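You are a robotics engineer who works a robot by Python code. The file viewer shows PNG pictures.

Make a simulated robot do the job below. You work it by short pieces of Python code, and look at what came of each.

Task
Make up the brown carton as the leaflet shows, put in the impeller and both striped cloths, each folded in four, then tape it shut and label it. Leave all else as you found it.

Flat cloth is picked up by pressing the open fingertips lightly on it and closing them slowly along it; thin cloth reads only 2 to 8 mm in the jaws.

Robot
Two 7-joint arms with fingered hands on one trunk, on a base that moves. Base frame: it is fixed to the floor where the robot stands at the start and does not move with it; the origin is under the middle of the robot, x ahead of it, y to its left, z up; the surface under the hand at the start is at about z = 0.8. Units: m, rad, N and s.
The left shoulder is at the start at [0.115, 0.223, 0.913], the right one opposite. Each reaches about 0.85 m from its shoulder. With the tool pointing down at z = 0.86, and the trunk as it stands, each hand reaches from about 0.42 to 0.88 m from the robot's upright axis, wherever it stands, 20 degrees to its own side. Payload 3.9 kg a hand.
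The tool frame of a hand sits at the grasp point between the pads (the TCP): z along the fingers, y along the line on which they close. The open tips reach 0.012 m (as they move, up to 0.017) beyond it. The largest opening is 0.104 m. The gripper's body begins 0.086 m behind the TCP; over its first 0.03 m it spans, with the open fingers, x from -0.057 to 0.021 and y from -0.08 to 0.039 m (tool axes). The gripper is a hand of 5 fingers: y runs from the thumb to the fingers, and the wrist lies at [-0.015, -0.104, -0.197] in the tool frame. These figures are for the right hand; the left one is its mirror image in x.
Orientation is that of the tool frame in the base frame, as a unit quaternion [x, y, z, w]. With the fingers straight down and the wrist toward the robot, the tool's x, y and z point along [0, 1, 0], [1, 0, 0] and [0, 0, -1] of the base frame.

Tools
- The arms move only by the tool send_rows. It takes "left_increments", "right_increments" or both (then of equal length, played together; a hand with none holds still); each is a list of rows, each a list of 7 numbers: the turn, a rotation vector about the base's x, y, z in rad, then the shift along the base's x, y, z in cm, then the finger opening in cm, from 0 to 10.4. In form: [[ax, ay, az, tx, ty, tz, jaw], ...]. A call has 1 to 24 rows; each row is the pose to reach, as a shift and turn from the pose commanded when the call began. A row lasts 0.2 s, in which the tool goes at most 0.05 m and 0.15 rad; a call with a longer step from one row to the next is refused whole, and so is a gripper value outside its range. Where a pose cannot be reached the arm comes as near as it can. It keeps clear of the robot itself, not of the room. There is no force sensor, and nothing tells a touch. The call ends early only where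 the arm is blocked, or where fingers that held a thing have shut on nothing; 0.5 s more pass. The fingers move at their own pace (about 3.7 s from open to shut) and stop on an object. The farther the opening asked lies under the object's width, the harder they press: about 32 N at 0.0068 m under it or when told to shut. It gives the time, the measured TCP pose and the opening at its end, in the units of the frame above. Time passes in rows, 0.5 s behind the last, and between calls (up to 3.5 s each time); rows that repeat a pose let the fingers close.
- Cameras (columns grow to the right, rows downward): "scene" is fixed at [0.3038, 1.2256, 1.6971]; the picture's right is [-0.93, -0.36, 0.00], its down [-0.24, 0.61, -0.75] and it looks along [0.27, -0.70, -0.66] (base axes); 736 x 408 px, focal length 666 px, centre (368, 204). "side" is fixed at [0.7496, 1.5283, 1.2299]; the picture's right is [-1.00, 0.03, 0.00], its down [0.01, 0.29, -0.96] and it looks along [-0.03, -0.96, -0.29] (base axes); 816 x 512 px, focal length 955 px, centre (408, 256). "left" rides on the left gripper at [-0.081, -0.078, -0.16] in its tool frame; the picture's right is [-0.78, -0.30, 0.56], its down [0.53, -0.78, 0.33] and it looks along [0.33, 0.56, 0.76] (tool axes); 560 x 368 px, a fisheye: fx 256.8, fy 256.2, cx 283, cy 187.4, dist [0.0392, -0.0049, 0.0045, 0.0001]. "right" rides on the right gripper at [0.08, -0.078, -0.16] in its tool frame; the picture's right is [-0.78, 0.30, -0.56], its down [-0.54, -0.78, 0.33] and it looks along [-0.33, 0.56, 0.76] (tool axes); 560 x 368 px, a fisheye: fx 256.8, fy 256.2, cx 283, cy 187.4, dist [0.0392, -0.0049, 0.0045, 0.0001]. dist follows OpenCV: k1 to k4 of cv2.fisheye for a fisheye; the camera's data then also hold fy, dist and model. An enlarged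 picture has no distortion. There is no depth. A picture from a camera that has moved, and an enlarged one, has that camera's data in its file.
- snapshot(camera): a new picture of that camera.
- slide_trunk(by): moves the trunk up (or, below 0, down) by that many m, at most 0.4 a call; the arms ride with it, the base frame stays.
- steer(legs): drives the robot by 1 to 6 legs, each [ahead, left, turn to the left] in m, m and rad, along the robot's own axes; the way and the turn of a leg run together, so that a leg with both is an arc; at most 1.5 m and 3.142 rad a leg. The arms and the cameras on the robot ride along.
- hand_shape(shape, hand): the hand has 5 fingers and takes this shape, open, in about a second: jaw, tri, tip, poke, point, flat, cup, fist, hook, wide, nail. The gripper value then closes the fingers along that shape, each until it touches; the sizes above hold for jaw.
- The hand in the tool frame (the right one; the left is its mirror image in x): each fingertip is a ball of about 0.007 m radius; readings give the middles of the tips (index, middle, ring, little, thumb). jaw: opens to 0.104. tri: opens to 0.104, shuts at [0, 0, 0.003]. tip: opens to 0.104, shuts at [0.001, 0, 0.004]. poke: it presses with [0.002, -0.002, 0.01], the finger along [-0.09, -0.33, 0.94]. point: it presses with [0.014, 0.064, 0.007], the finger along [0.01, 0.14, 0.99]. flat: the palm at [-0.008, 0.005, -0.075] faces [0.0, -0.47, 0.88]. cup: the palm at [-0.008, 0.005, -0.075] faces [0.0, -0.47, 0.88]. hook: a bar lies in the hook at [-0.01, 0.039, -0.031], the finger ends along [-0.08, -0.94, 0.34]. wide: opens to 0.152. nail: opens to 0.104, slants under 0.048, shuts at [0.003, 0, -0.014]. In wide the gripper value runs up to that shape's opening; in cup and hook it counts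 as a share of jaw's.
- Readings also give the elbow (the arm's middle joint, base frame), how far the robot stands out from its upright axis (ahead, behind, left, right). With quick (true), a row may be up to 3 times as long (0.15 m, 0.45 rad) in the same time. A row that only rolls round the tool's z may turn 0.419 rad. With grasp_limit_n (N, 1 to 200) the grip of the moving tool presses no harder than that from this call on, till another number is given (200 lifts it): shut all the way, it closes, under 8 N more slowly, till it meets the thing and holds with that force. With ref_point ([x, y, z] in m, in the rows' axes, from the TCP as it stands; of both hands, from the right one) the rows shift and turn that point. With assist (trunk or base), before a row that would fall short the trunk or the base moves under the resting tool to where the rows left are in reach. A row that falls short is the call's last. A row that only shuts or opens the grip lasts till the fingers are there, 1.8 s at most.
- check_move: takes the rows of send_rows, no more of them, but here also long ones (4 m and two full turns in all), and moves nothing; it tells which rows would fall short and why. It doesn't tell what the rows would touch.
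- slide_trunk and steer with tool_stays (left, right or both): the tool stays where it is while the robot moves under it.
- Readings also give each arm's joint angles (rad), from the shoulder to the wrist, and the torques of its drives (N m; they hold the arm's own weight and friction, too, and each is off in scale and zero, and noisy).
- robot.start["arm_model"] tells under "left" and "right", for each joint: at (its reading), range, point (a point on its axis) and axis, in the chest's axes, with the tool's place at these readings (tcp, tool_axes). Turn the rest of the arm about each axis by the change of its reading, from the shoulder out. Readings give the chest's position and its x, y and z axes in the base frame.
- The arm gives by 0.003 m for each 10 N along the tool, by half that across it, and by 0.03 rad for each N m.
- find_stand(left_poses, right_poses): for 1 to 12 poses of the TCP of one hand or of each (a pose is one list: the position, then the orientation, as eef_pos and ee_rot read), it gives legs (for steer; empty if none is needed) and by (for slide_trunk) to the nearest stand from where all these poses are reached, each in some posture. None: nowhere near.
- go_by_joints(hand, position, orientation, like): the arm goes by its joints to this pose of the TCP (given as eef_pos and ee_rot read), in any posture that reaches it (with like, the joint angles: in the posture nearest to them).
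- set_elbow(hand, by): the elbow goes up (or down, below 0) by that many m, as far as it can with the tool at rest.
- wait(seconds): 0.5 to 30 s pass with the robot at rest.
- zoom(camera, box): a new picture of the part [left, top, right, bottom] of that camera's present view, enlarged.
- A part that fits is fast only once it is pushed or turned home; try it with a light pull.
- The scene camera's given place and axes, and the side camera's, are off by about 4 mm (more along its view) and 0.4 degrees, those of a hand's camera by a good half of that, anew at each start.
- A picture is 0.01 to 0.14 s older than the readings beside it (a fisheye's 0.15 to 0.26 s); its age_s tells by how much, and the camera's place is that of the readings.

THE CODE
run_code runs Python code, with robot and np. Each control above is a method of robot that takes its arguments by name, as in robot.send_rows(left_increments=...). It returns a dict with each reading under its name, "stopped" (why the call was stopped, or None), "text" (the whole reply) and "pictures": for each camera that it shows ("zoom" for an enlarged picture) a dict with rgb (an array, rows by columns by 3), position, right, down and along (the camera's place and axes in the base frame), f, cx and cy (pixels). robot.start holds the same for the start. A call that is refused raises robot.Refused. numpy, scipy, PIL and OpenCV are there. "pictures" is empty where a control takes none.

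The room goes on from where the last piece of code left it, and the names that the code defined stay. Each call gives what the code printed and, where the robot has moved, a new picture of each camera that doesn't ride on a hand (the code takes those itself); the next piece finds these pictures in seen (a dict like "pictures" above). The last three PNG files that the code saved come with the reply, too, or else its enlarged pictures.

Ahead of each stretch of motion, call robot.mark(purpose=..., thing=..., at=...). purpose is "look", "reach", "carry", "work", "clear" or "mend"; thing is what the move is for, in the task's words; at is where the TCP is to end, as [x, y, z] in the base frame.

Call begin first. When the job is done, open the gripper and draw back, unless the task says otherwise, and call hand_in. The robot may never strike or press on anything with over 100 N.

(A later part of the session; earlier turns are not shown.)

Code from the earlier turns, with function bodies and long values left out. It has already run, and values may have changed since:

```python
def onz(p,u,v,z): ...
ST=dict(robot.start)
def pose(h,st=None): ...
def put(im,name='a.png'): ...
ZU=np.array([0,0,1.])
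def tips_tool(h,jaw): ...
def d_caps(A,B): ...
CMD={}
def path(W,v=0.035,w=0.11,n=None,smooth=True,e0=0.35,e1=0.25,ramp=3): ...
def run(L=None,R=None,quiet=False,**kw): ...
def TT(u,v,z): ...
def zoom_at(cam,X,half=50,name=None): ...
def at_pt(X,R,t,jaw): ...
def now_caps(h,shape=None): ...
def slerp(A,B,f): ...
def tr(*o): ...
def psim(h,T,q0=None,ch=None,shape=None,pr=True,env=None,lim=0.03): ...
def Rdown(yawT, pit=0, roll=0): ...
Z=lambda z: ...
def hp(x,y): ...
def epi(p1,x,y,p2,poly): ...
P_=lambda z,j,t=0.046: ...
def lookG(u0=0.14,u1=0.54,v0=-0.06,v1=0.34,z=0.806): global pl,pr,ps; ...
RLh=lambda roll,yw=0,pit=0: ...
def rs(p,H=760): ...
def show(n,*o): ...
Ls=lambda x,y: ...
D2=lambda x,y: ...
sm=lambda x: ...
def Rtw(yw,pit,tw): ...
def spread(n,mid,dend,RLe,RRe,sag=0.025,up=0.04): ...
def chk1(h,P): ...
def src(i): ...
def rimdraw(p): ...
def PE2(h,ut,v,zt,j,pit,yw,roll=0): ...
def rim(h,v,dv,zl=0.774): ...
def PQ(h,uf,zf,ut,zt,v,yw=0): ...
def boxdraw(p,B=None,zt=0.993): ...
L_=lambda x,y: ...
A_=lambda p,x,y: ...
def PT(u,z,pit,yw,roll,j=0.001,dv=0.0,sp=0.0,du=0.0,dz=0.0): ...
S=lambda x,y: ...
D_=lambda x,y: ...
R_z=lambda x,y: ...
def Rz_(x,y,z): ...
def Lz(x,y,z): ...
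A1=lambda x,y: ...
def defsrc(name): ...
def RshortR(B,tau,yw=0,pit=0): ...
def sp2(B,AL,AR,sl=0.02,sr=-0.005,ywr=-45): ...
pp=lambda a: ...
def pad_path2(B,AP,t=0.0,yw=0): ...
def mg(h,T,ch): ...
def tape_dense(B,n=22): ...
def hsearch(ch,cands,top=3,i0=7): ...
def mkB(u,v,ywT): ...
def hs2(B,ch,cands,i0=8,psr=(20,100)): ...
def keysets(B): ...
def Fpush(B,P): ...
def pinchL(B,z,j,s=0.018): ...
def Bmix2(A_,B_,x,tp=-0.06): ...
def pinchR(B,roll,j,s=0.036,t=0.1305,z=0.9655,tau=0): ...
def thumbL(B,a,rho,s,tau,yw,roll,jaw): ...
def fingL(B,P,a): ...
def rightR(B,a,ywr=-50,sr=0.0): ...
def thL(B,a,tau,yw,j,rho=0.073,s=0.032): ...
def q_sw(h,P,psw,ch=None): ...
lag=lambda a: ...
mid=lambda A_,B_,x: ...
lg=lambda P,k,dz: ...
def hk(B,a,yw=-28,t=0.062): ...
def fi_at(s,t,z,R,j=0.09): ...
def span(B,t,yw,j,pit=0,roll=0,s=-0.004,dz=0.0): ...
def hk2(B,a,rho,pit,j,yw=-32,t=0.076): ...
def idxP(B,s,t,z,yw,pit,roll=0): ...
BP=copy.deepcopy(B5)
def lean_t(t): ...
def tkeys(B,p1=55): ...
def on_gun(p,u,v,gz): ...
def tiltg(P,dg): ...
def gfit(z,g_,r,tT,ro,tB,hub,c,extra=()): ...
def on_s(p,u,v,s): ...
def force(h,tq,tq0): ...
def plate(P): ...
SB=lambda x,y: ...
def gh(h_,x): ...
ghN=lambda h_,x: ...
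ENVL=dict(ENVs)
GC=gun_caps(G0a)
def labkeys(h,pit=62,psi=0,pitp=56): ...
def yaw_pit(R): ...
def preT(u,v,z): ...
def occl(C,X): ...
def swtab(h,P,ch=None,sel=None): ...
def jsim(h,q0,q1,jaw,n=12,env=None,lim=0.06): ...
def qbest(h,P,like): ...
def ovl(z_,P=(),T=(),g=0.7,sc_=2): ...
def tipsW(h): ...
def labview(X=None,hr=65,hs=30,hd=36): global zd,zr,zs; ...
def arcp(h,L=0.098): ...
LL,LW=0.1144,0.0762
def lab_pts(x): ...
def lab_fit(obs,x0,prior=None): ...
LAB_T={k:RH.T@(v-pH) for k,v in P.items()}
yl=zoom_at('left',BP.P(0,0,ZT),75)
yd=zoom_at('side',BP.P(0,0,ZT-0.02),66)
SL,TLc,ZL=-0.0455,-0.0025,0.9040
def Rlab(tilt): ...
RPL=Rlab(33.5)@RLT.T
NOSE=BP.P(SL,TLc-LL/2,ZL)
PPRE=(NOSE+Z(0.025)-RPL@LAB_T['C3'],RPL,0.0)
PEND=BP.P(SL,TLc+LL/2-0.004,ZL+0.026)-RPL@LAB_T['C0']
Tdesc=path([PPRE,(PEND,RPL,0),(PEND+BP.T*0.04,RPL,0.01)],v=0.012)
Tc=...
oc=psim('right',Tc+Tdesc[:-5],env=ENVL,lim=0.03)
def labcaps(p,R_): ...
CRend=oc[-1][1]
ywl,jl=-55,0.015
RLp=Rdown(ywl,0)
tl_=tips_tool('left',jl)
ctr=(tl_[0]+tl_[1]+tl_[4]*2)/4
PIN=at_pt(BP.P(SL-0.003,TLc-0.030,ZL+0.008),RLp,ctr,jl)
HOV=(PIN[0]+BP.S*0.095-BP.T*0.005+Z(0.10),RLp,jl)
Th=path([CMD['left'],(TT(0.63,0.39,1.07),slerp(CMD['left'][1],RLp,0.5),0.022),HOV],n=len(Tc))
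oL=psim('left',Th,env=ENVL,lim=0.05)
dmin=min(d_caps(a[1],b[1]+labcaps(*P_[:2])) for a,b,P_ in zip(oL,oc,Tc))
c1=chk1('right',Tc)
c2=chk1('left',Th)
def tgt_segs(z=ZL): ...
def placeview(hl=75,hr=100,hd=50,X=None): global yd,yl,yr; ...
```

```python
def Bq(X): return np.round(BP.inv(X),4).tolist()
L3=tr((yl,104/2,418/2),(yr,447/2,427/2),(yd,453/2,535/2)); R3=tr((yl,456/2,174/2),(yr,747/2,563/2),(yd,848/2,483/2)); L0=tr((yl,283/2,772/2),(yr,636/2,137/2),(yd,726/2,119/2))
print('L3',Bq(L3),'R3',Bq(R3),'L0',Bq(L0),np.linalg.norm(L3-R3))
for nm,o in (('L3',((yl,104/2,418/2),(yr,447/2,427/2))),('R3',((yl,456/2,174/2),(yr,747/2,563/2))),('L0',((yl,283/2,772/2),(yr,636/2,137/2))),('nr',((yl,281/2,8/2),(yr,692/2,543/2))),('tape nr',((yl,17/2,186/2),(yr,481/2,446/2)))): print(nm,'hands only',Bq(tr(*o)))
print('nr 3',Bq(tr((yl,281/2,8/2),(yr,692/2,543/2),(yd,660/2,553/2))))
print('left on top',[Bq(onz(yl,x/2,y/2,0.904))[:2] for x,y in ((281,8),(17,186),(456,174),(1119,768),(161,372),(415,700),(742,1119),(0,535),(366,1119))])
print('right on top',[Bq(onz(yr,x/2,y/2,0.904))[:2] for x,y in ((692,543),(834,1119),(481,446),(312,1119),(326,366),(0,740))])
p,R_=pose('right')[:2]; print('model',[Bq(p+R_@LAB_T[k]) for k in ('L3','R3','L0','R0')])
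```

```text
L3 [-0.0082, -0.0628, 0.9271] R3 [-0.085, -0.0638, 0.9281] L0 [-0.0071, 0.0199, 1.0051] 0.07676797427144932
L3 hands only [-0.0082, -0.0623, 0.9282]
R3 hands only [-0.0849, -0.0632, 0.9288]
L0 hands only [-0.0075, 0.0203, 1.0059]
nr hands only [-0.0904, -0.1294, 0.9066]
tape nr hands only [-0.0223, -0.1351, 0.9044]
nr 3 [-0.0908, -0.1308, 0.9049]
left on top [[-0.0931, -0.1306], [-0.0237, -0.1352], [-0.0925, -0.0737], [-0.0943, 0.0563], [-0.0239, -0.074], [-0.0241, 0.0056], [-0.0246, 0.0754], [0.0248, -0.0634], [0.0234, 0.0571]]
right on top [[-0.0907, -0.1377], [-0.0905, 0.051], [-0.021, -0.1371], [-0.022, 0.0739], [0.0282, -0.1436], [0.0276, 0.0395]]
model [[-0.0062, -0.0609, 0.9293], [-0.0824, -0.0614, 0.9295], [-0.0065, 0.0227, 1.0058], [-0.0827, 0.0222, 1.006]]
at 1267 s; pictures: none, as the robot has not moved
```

```python
p,R_=pose('right')[:2]; pc=CMD['right'][0]
noseM=(L3+R3)/2; C1w=p+R_@LAB_T['C1']+(noseM-(p+R_@LAB_T['C3']))*0.5
off=pc-C1w  # commanded TCP relative to hinge 1
NOSE=BP.P(-0.046,TLc-LL/2,ZL+0.0005)
d0=C1w-noseM; r0=np.hypot(d0@BP.T,d0[2]); a0=np.arctan2(d0[2],d0@BP.T); ds=d0@BP.S; print(r0,np.degrees(a0),ds)
h1=0.9215-off[2]-NOSE[2]; a1=np.arcsin(h1/0.0762); print(h1)
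def arcL(a,r): return (NOSE+BP.T*r*np.cos(a)+ZU*r*np.sin(a)+BP.S*ds*(a/a0)+off,RPL,0.0)
Td=path([CMD['right'],arcL(a0,r0)],n=4)+[arcL(a0+(a1-a0)*f_,r0+(0.0762-r0)*min(1,f_*3)) for f_ in (0.07,0.17,0.29,0.42,0.55,0.68,0.80,0.90,0.97,1.0)]
print(Bq(Td[3][0]),Bq(Td[-1][0]))
o=psim('right',Td,env=ENVL,lim=0.05); CL=now_caps('left'); print('gun',round(min(d_caps(C,GC) for _,C in o),3),'left',round(min(d_caps(C,CL) for _,C in o),3))
c1=chk1('right',Td); print(c1)
if 'every' in c1 and min(d_caps(C,GC) for _,C in o)>0.03:
    r=run(R=Td); print(r['right_width'],r['right_fingertips'])
    placeview(hl=75,hr=100,hd=40,X=BP.P(SL,TLc,ZL+0.01))
```

```text
0.07735354940382155 46.99491402142473 0.0009909882899904858
0.0036408755061092535
[-0.0458, 0.0133, 0.9744] [-0.0468, 0.0367, 0.9215]
right n 14 ikerr 0.0000 margin 0.39 (J6 row 0) elbow z min 0.907 q [ 0.16  0.05 -0.87  1.64 -1.57 -1.6   1.51] {'box': (-0.0, 13), 'table': (0.049, 6)}
gun 0.06 left 0.076
every row is in reach
left p [0.6834 0.0206 1.0152] err mm [ 0.9 -0.1 -0.2] deg [-0.2  0.2  0.1] w 0.0152 q [1.283, -0.04, -1.066, 1.049, 1.058, -1.189, -0.026]
right p [0.5672 0.0448 0.9219] err mm [ 0.6 -0.3  0.4] deg [-0.3 -0.2  0.3] w 0.0004 q [0.194, 0.086, -0.923, 1.646, -1.525, -1.651, 1.511]
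0.0004 [[0.006, 0.0062, 0.0044], [-0.0115, 0.0073, 0.0032], [-0.0267, 0.0063, 0.0001], [-0.0419, 0.0055, -0.012], [0.0005, -0.0045, 0.002]]
at 1271 s; pictures: scene, side, a.png, b.png, c.png
```

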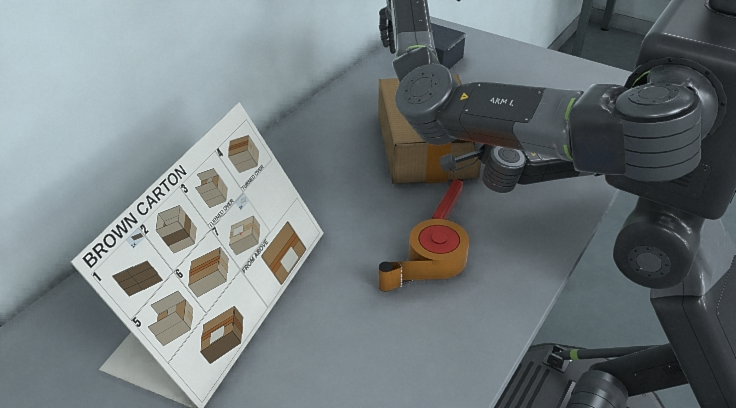

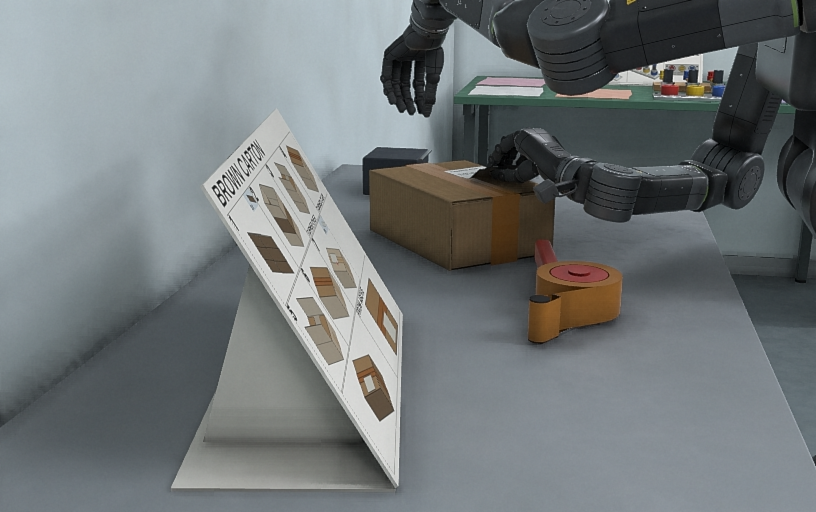

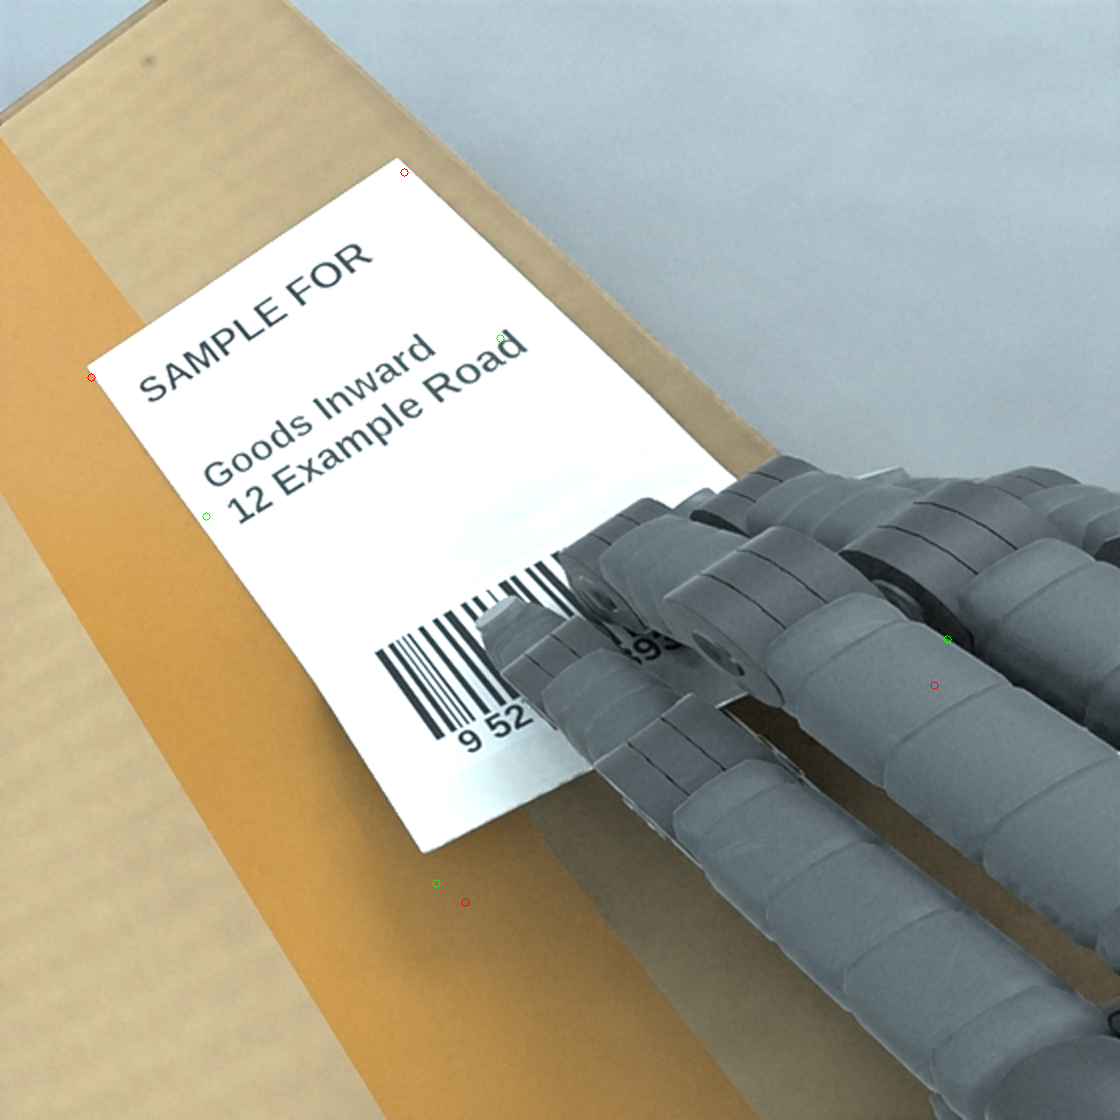

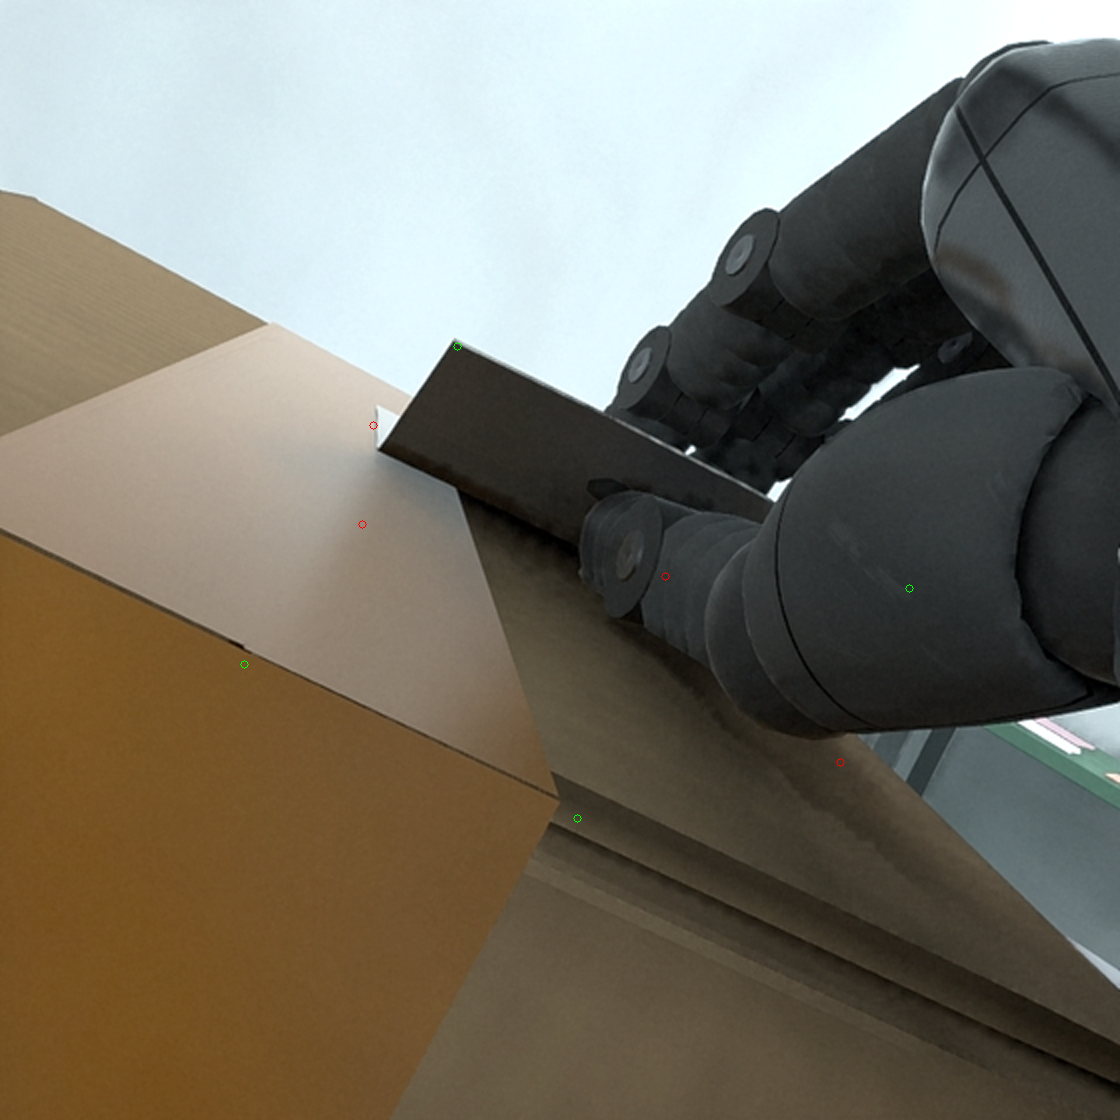

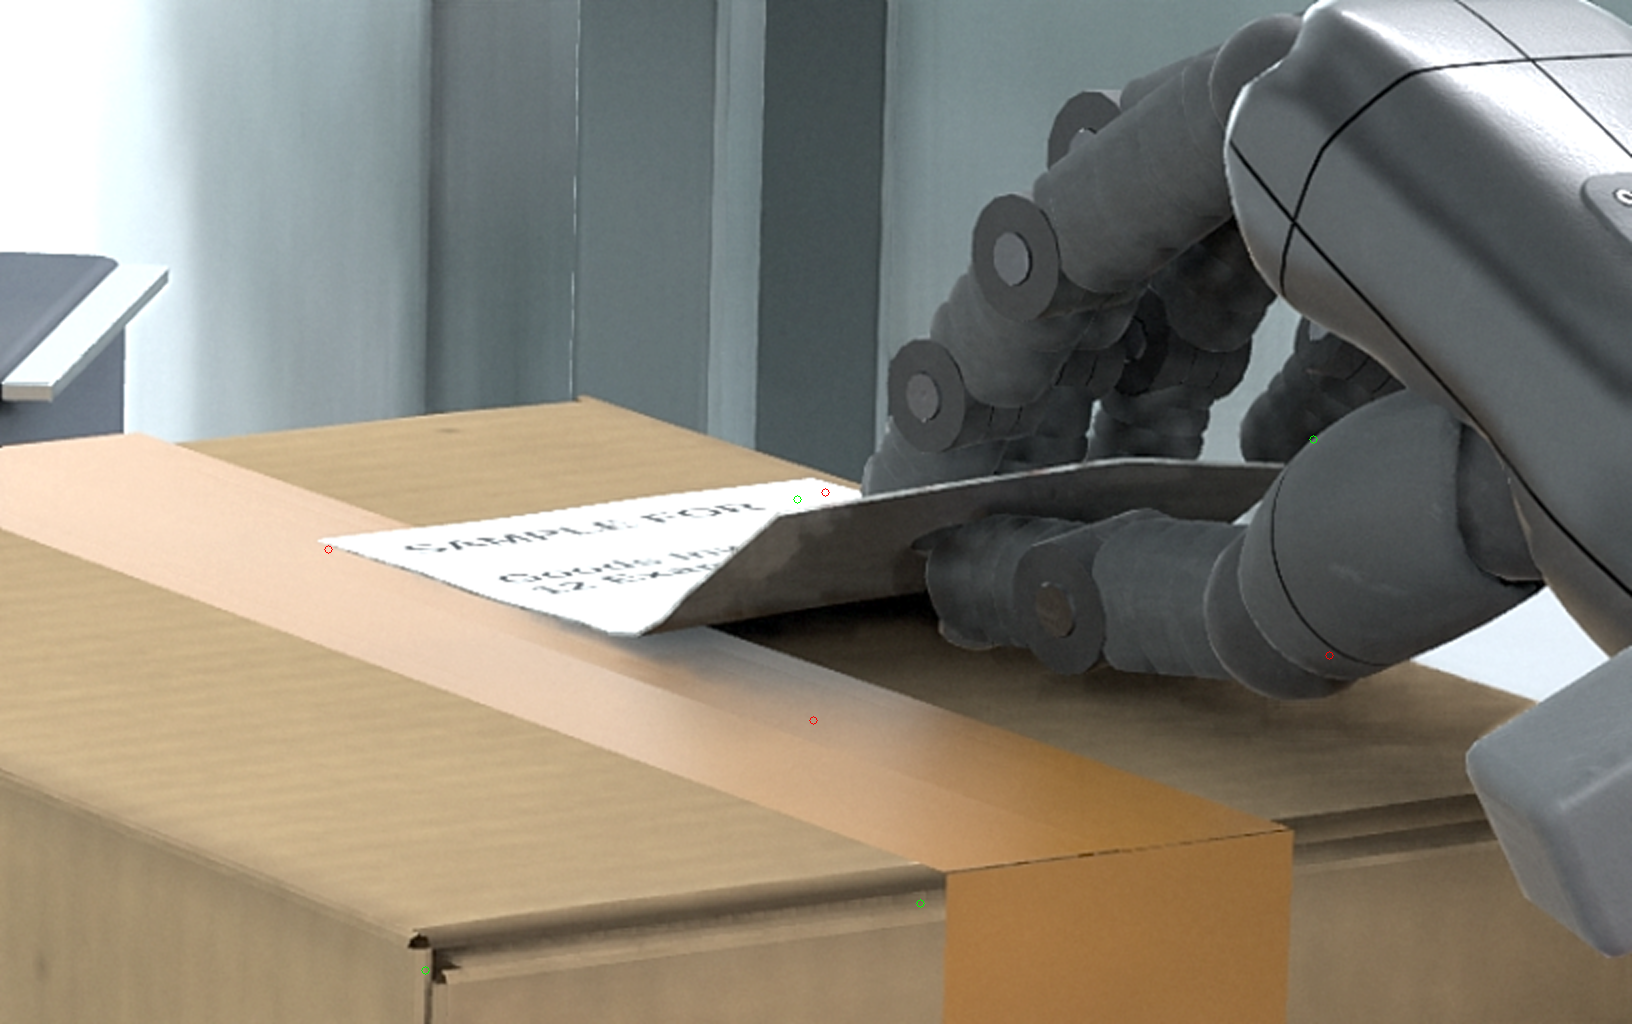

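```python
nl_=[Bq(onz(yl,x/2,y/2,0.9052))[:2] for x,y in ((87,367),(398,157),(736,477))]; print(nl_)
JL=0.022; RLp=Rdown(-51.5,0); tl_=tips_tool('left',JL)
def pressP(s,t,dz): return at_pt(BP.P(s,t,ZL+0.0008+0.0083+dz),RLp,tl_[4],JL)   # thumb tip over (s,t)
P1=(-0.041,-0.009)
print([Bq(pressP(*P1,0)[0]+RLp@t_) for t_ in tl_])
Tp=path([CMD['left'],(pressP(*P1,0.045)[0]+BP.S*0.012-BP.T*0.006,RLp,JL),pressP(*P1,0.012)],v=0.028,e1=0.4)+[pressP(*P1,d) for d in (0.005,0.0,-0.003,-0.005)]
o=psim('left',Tp,env=ENVL,lim=0.03); CR=now_caps('right'); dm=min(d_caps(C,CR) for _,C in o); print(len(Tp),'right',dm)
c1=chk1('left',Tp); print(c1); defsrc('force')
tqk=[k for k in ST if 'torque' in k]; print(tqk)
```

```text
[[-0.0081, -0.0617], [-0.0847, -0.0625], [-0.0852, 0.0179]]
[[-0.0476, -0.0455, 0.9121], [-0.0306, -0.046, 0.9119], [-0.0144, -0.0472, 0.9159], [0.0006, -0.0484, 0.9294], [-0.041, -0.009, 0.9131]]
left n 12 ikerr 0.0000 margin 0.33 (J2 row 4) elbow z min 1.078 q [ 1.08 -0.06 -1.23  1.22  0.8  -1.08  0.28] {'box': (-0.006, 11)}
12 right 0.020400938796122058
every row is in reach
none force
['left_joint torques', 'right_joint torques']
at 1271 s; pictures: scene, side
```

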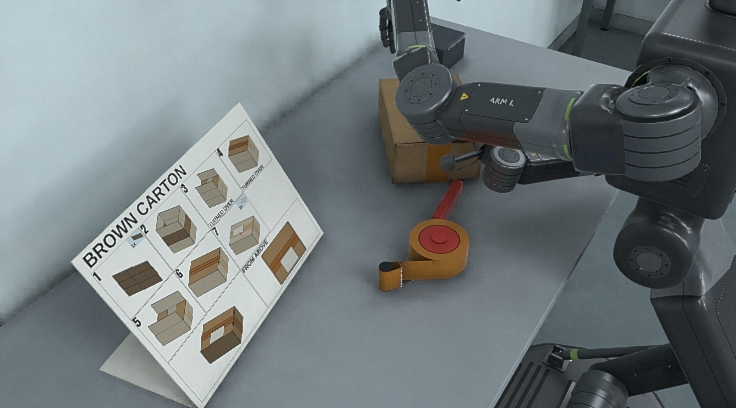

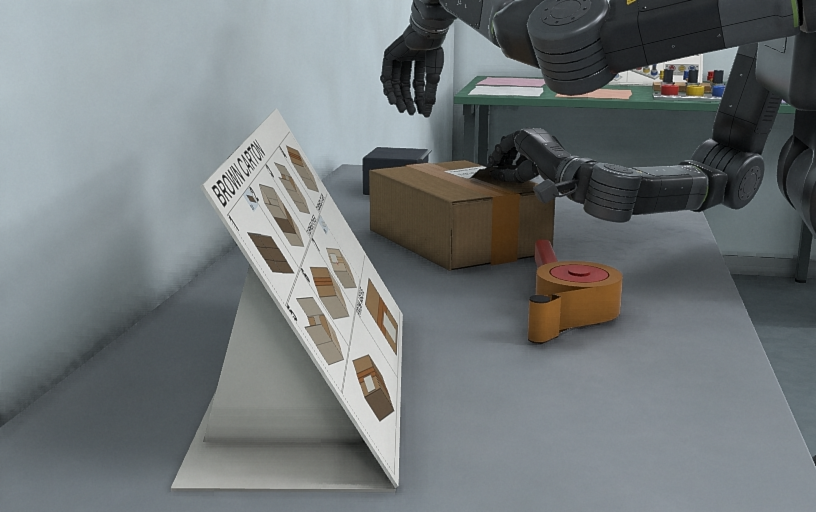

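```python
robot.mark(purpose='work',thing='label',at=[float(x) for x in Tp[-1][0]])
tqL0=np.array(ST['left_joint torques'])
r=run(L=Tp); print(r['left_fingertips']); print([Bq(t_) for t_ in tipsW('left')])
try: print(force('left',np.array(ST['left_joint torques']),tqL0))
except Exception as e: print('force',e)
placeview(hl=110,hr=100,hd=40,X=BP.P(SL,TLc,ZL+0.01))
```

```text
left p [ 0.6012 -0.0104  0.9174] err mm [ 0.3 -0.6  6.5] deg [-0.1  0.2 -0.1] w 0.0216 q [1.211, -0.031, -1.412, 1.232, 0.939, -0.991, 0.387]
right p [0.5663 0.0441 0.9212] err mm [-0.3 -1.  -0.3] deg [-0.4 -0.1  0.3] w 0.0 q [0.192, 0.086, -0.923, 1.644, -1.524, -1.651, 1.513]
[[-0.0067, 0.0177, 0.0048], [0.0113, 0.0182, 0.004], [0.028, 0.0188, -0.0006], [0.0429, 0.0196, -0.0133], [0.0004, -0.0195, 0.0029]]
[[-0.0483, -0.0461, 0.9126], [-0.0303, -0.0469, 0.9133], [-0.0136, -0.0478, 0.9179], [0.0013, -0.0488, 0.9305], [-0.0406, -0.009, 0.9145]]
[ 0.8 10.9 17.1]
at 1274 s; pictures: scene, side, a.png, b.png, c.png
```

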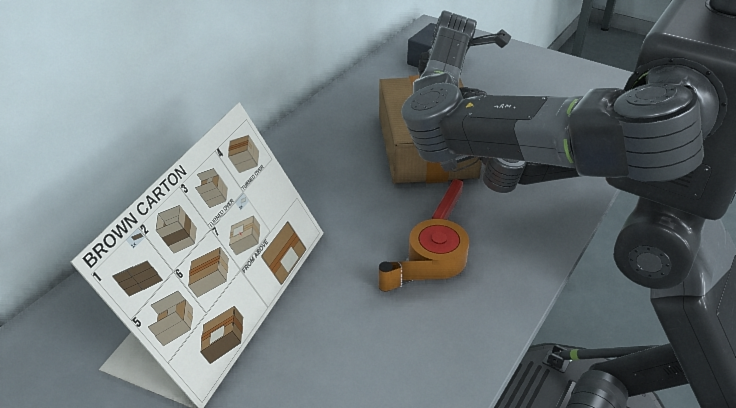

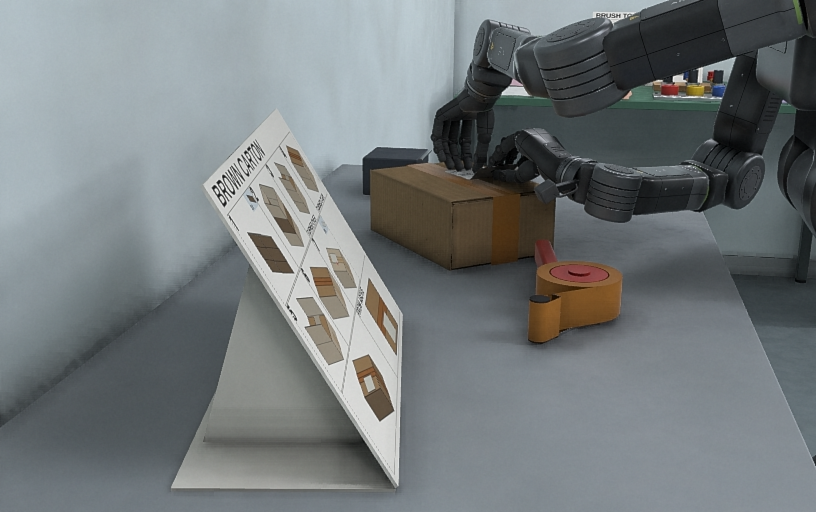

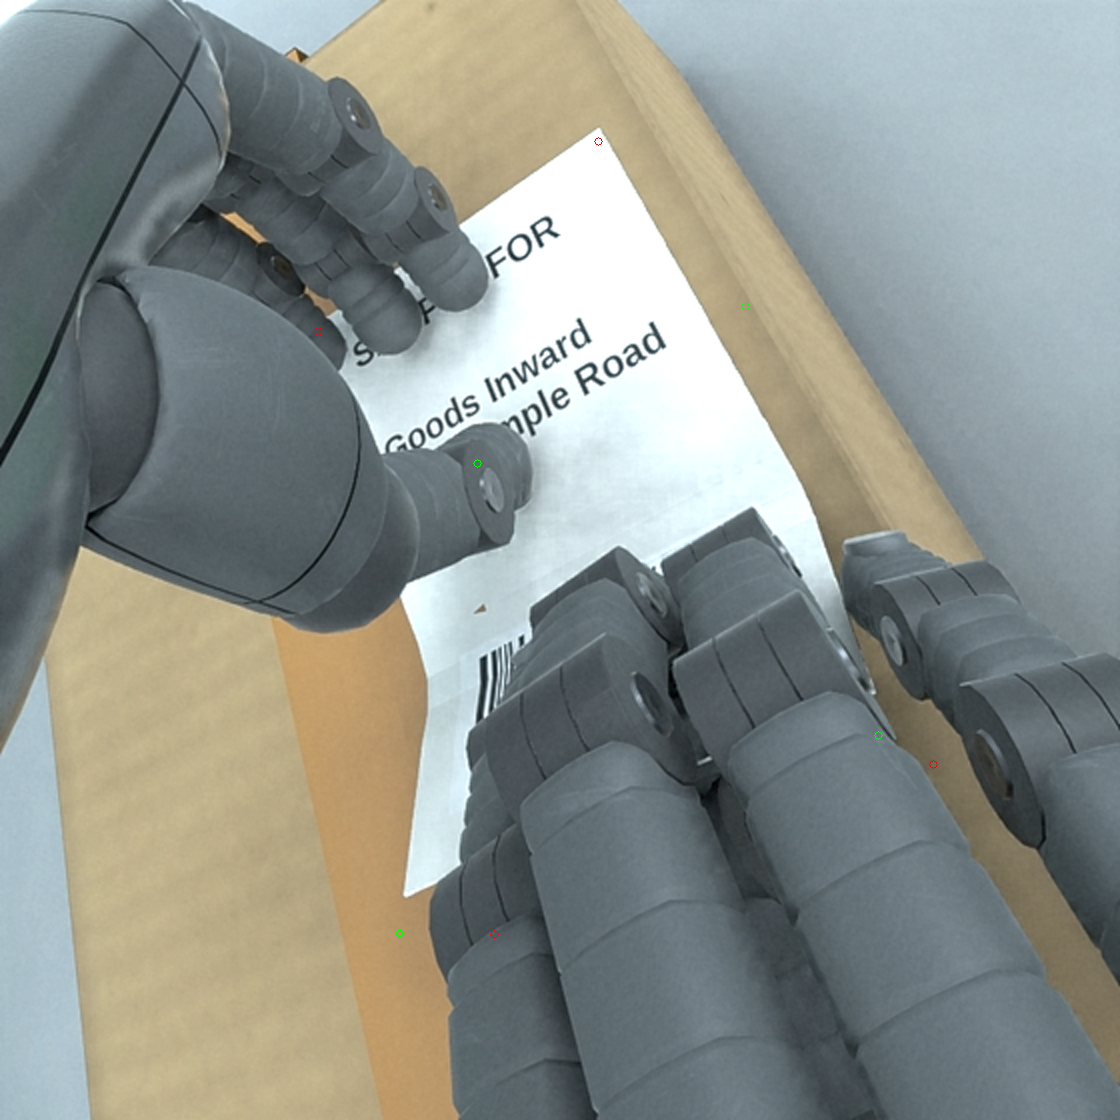

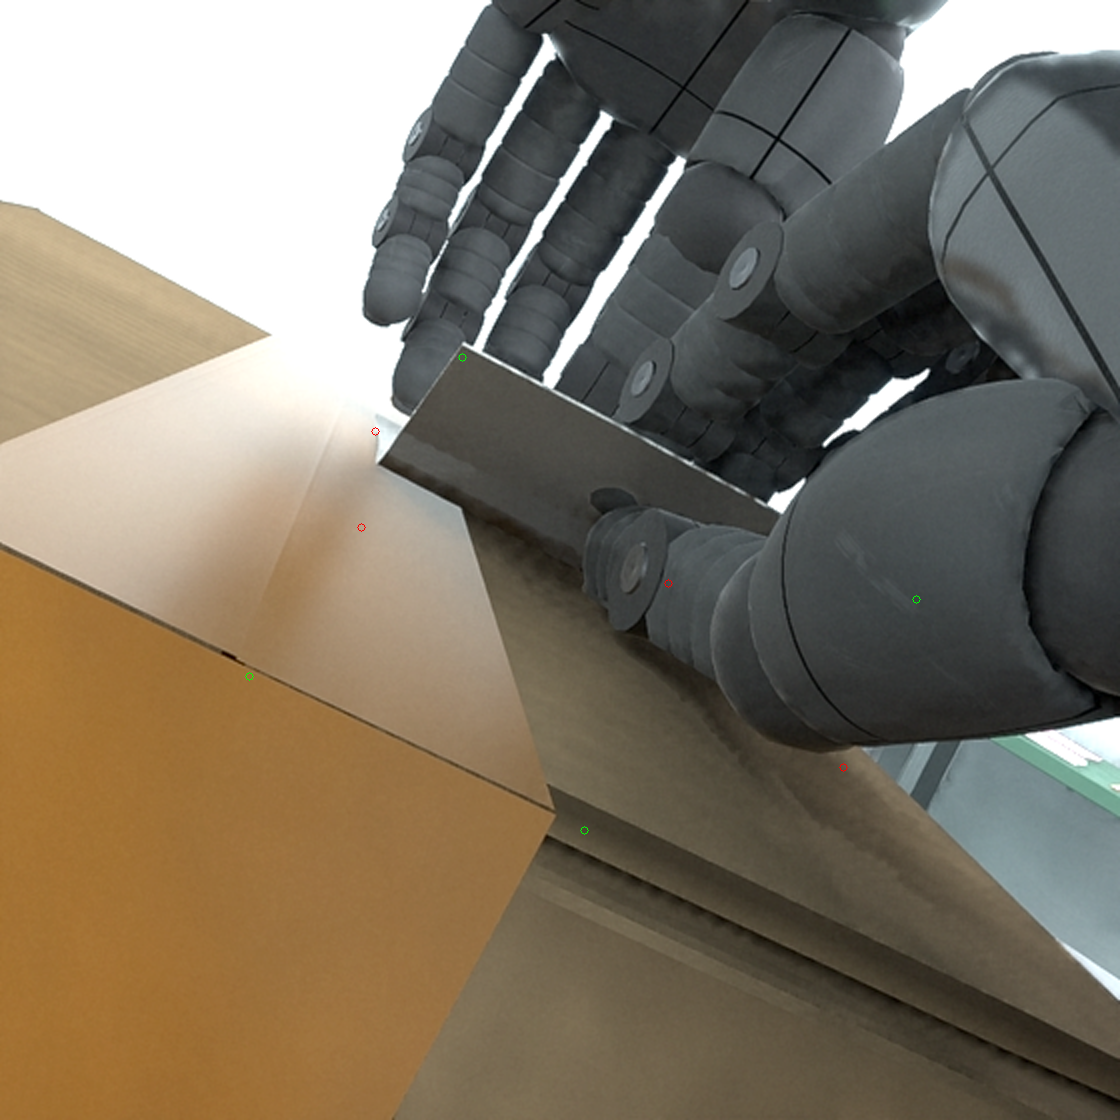

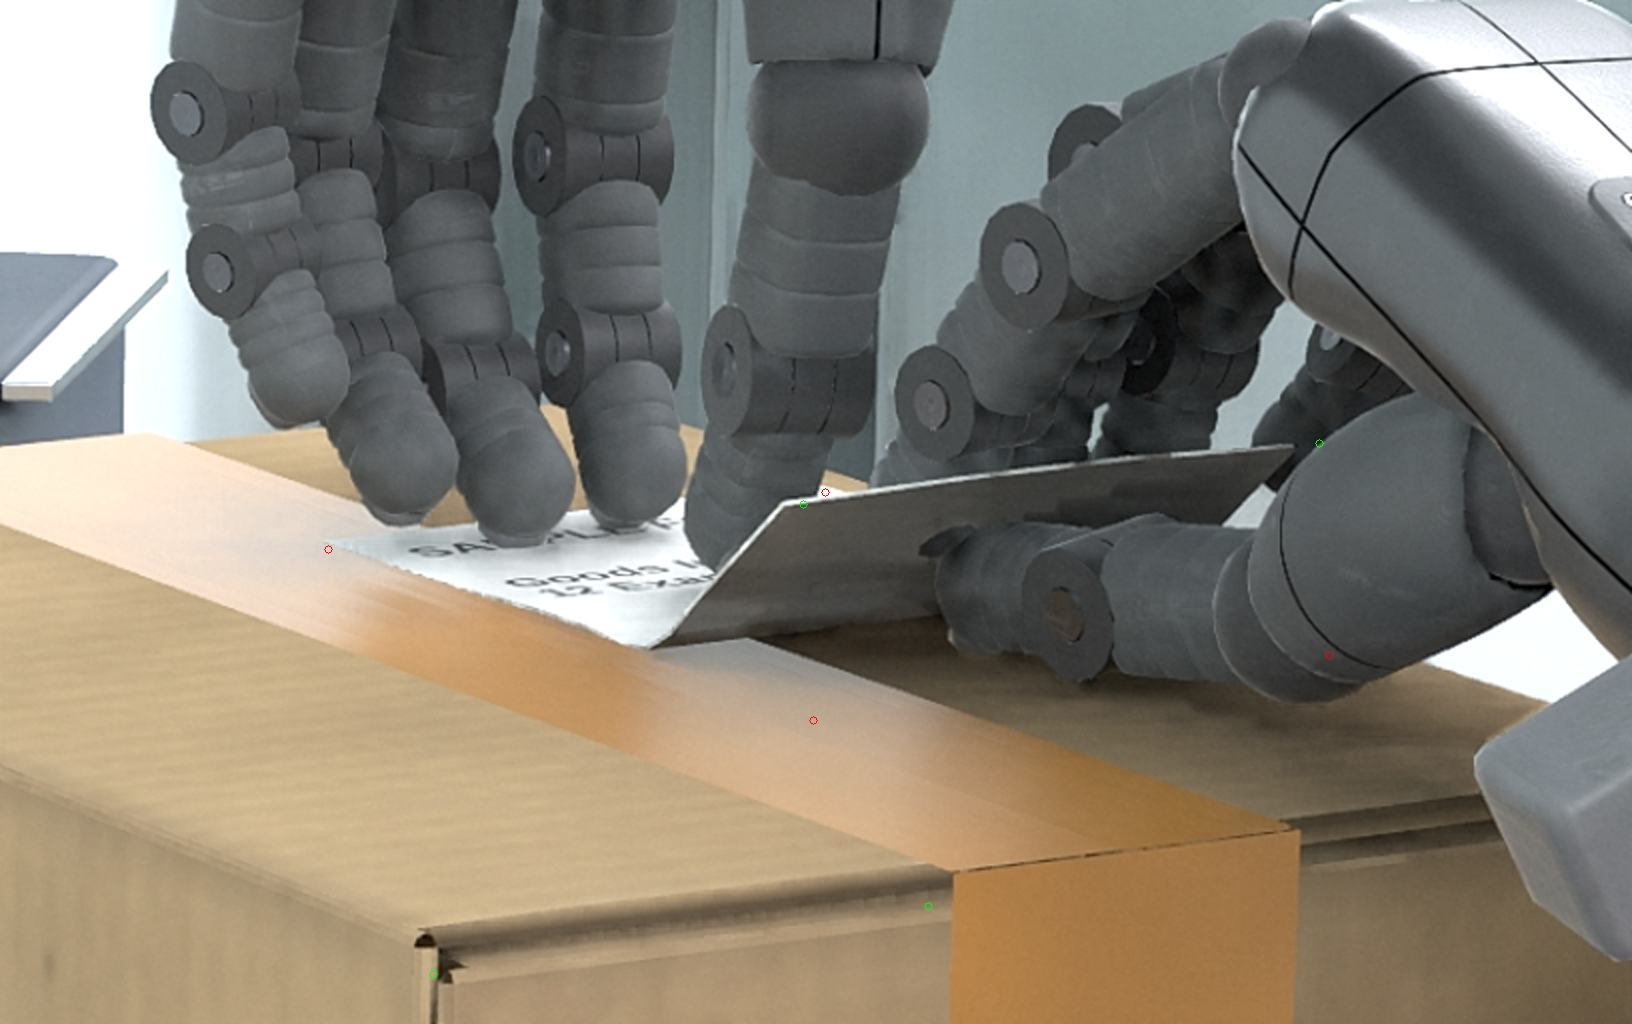

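```python
pR=CMD['right'][0]; Bk=BP.T
Tr=[(pR+Z(0.001),RPL,0.006),(pR+Z(0.004)+Bk*0.001,RPL,0.012),(pR+Z(0.007)+Bk*0.002,RPL,0.015),(pR+Z(0.008)+Bk*0.005,RPL,0.015)]
Tr+=path([Tr[-1],(pR+Z(0.011)+Bk*0.03,RPL,0.015),(pR+Z(0.035)+Bk*0.072-BP.S*0.012,RPL,0.015)],v=0.014)
o=psim('right',Tr,env=ENVL,lim=0.05); CL=now_caps('left'); dg=min(d_caps(C,GC) for _,C in o); dl=min(d_caps(C,CL) for _,C in o); print(len(Tr),'gun',dg,'left',dl)
c1=chk1('right',Tr); print(c1)
if 'every' in c1 and dg>0.03 and dl>0.015:
    robot.mark(purpose='clear',thing='label',at=[float(x) for x in Tr[-1][0]])
    r=run(R=Tr); print(r['right_width'])
    placeview(hl=110,hr=80,hd=40,X=BP.P(SL,TLc,ZL+0.01))
```

```text
right n 13 ikerr 0.0000 margin 0.32 (J6 row 10) elbow z min 0.904 q [ 0.08 -0.05 -0.97  1.74 -1.7  -1.68  1.37] {'table': (0.049, 0), 'box': (-0.002, 0)}
13 gun 0.060868041088995795 left 0.018274865208109163
every row is in reach
left p [ 0.601  -0.0104  0.9168] err mm [ 0.1 -0.6  5.9] deg [-0.2  0.1 -0.1] w 0.0216 q [1.208, -0.03, -1.412, 1.232, 0.937, -0.986, 0.389]
right p [0.5229 0.104  0.9566] err mm [-0.2  0.3  0.1] deg [-0.  -0.1  0. ] w 0.016 q [0.141, -0.007, -1.035, 1.745, -1.649, -1.756, 1.365]
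0.016
at 1277 s; pictures: scene, side, a.png, b.png, c.png
```

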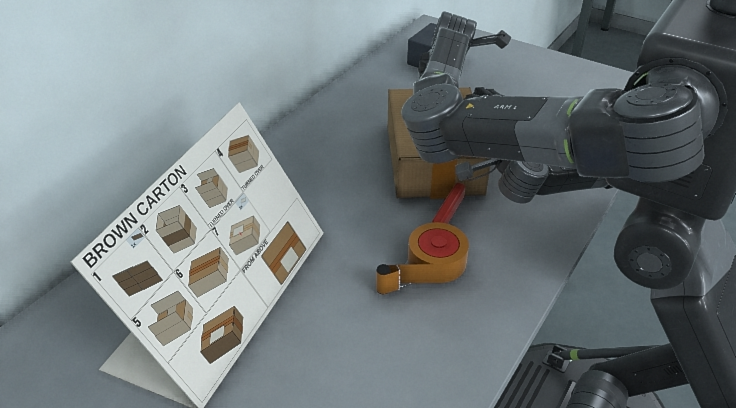

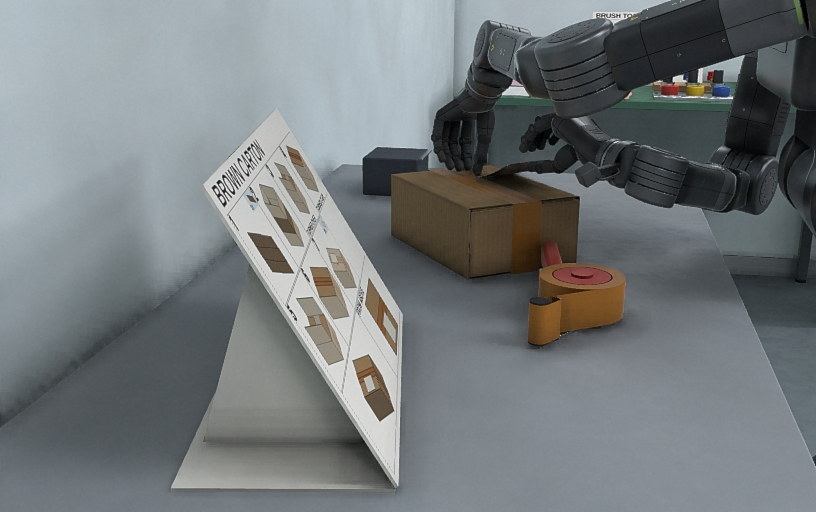

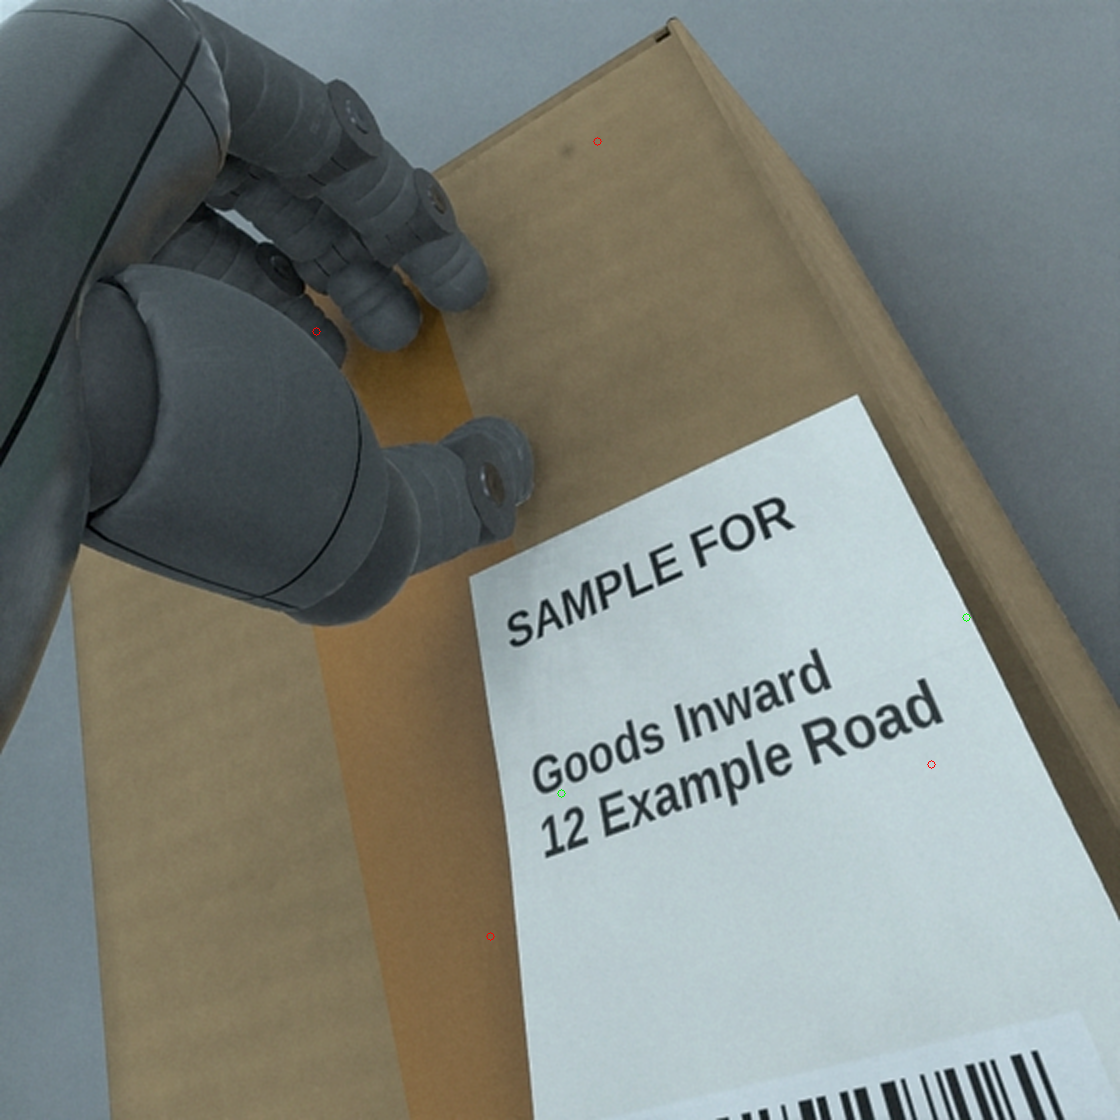

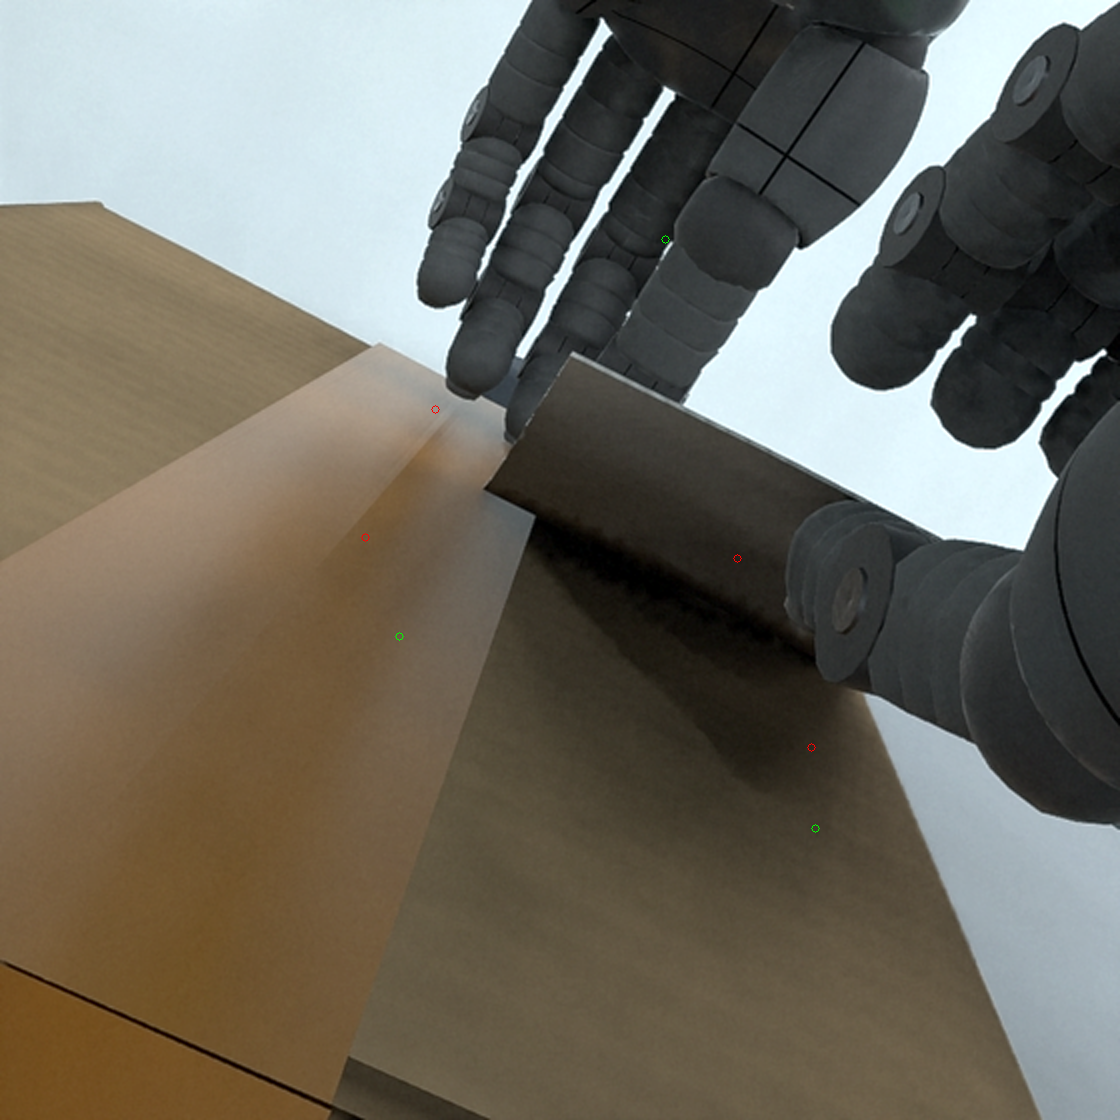

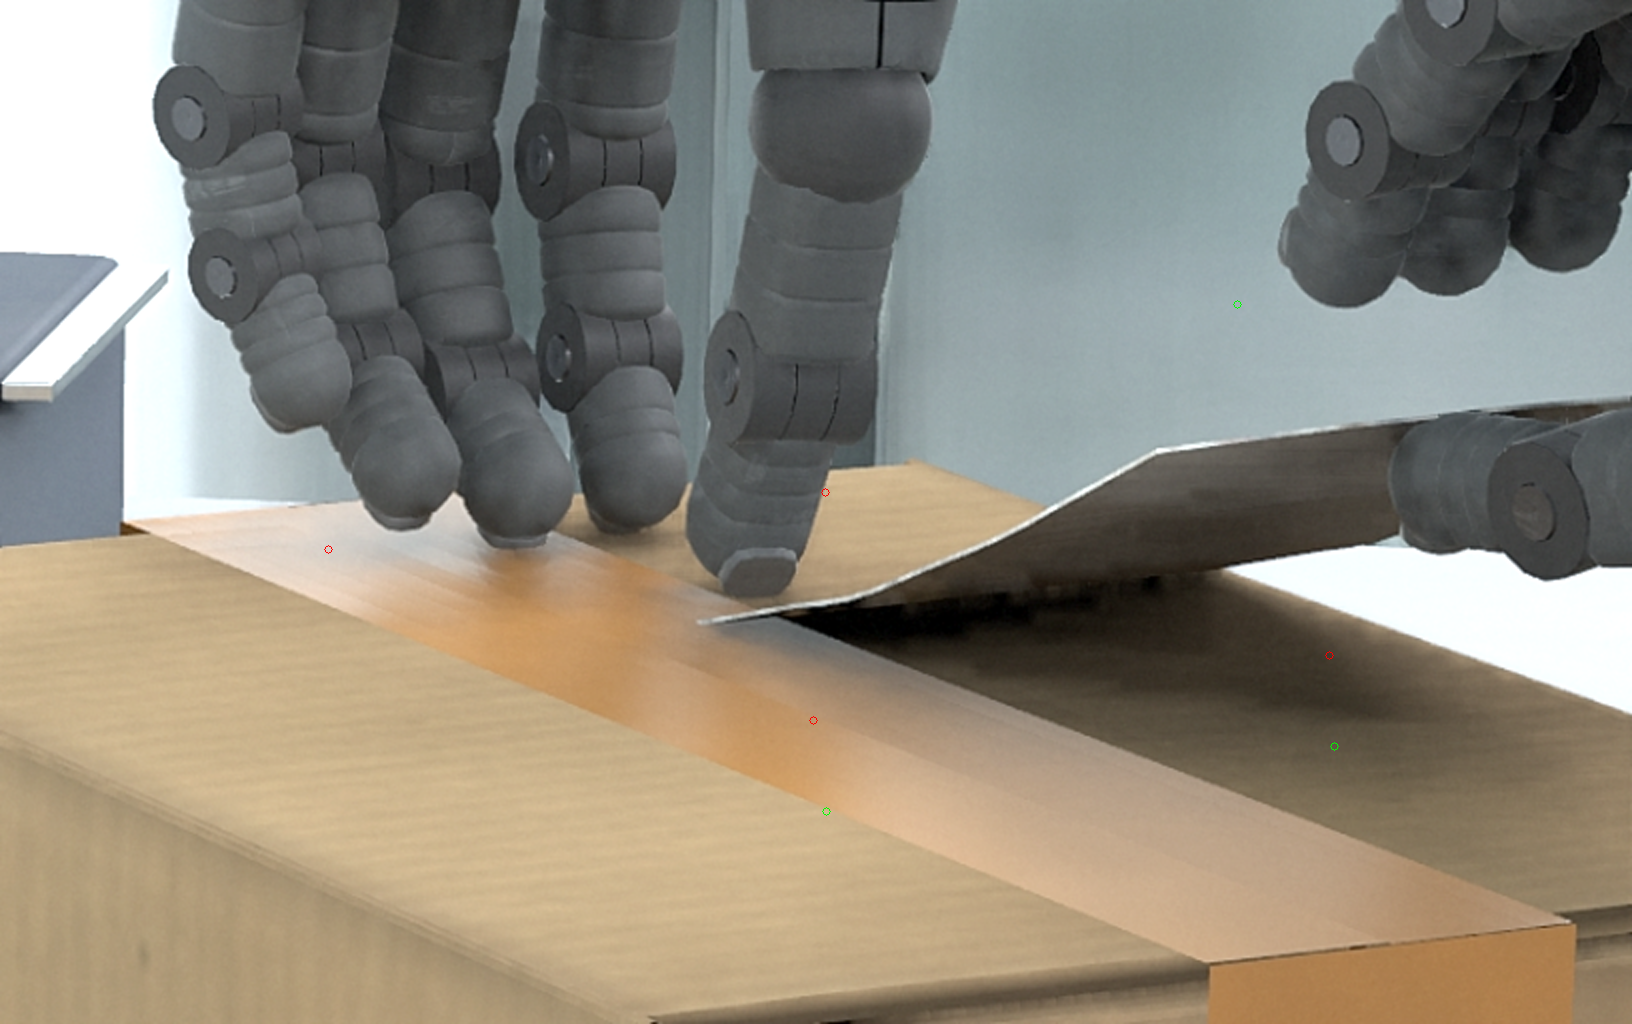

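```python
print(ST['right_fingertips'],[Bq(t_) for t_ in tipsW('right')])
X=BP.P(-0.05,0.06,0.92)
yl=zoom_at('left',X,150); yd=zoom_at('side',BP.P(-0.02,0.05,0.88),80); yd2=zoom_at('side',BP.P(-0.055,0.085,0.935),30)
put(ovl(yl,g=0.75),'a.png'); put(ovl(yd,g=0.75),'b.png'); put(ovl(yd2,g=0.6),'c.png')
```

```text
[[0.0057, 0.014, 0.0035], [-0.011, 0.0145, 0.0036], [-0.028, 0.0148, -0.0001], [-0.0425, 0.0167, -0.0119], [-0.0002, -0.0146, 0.0023]] [[-0.0524, 0.1001, 0.9675], [-0.0688, 0.0971, 0.9667], [-0.0862, 0.0975, 0.9675], [-0.1025, 0.1044, 0.9738], [-0.0588, 0.1142, 0.9428]]
at 1277 s; pictures: a.png, b.png, c.png
```

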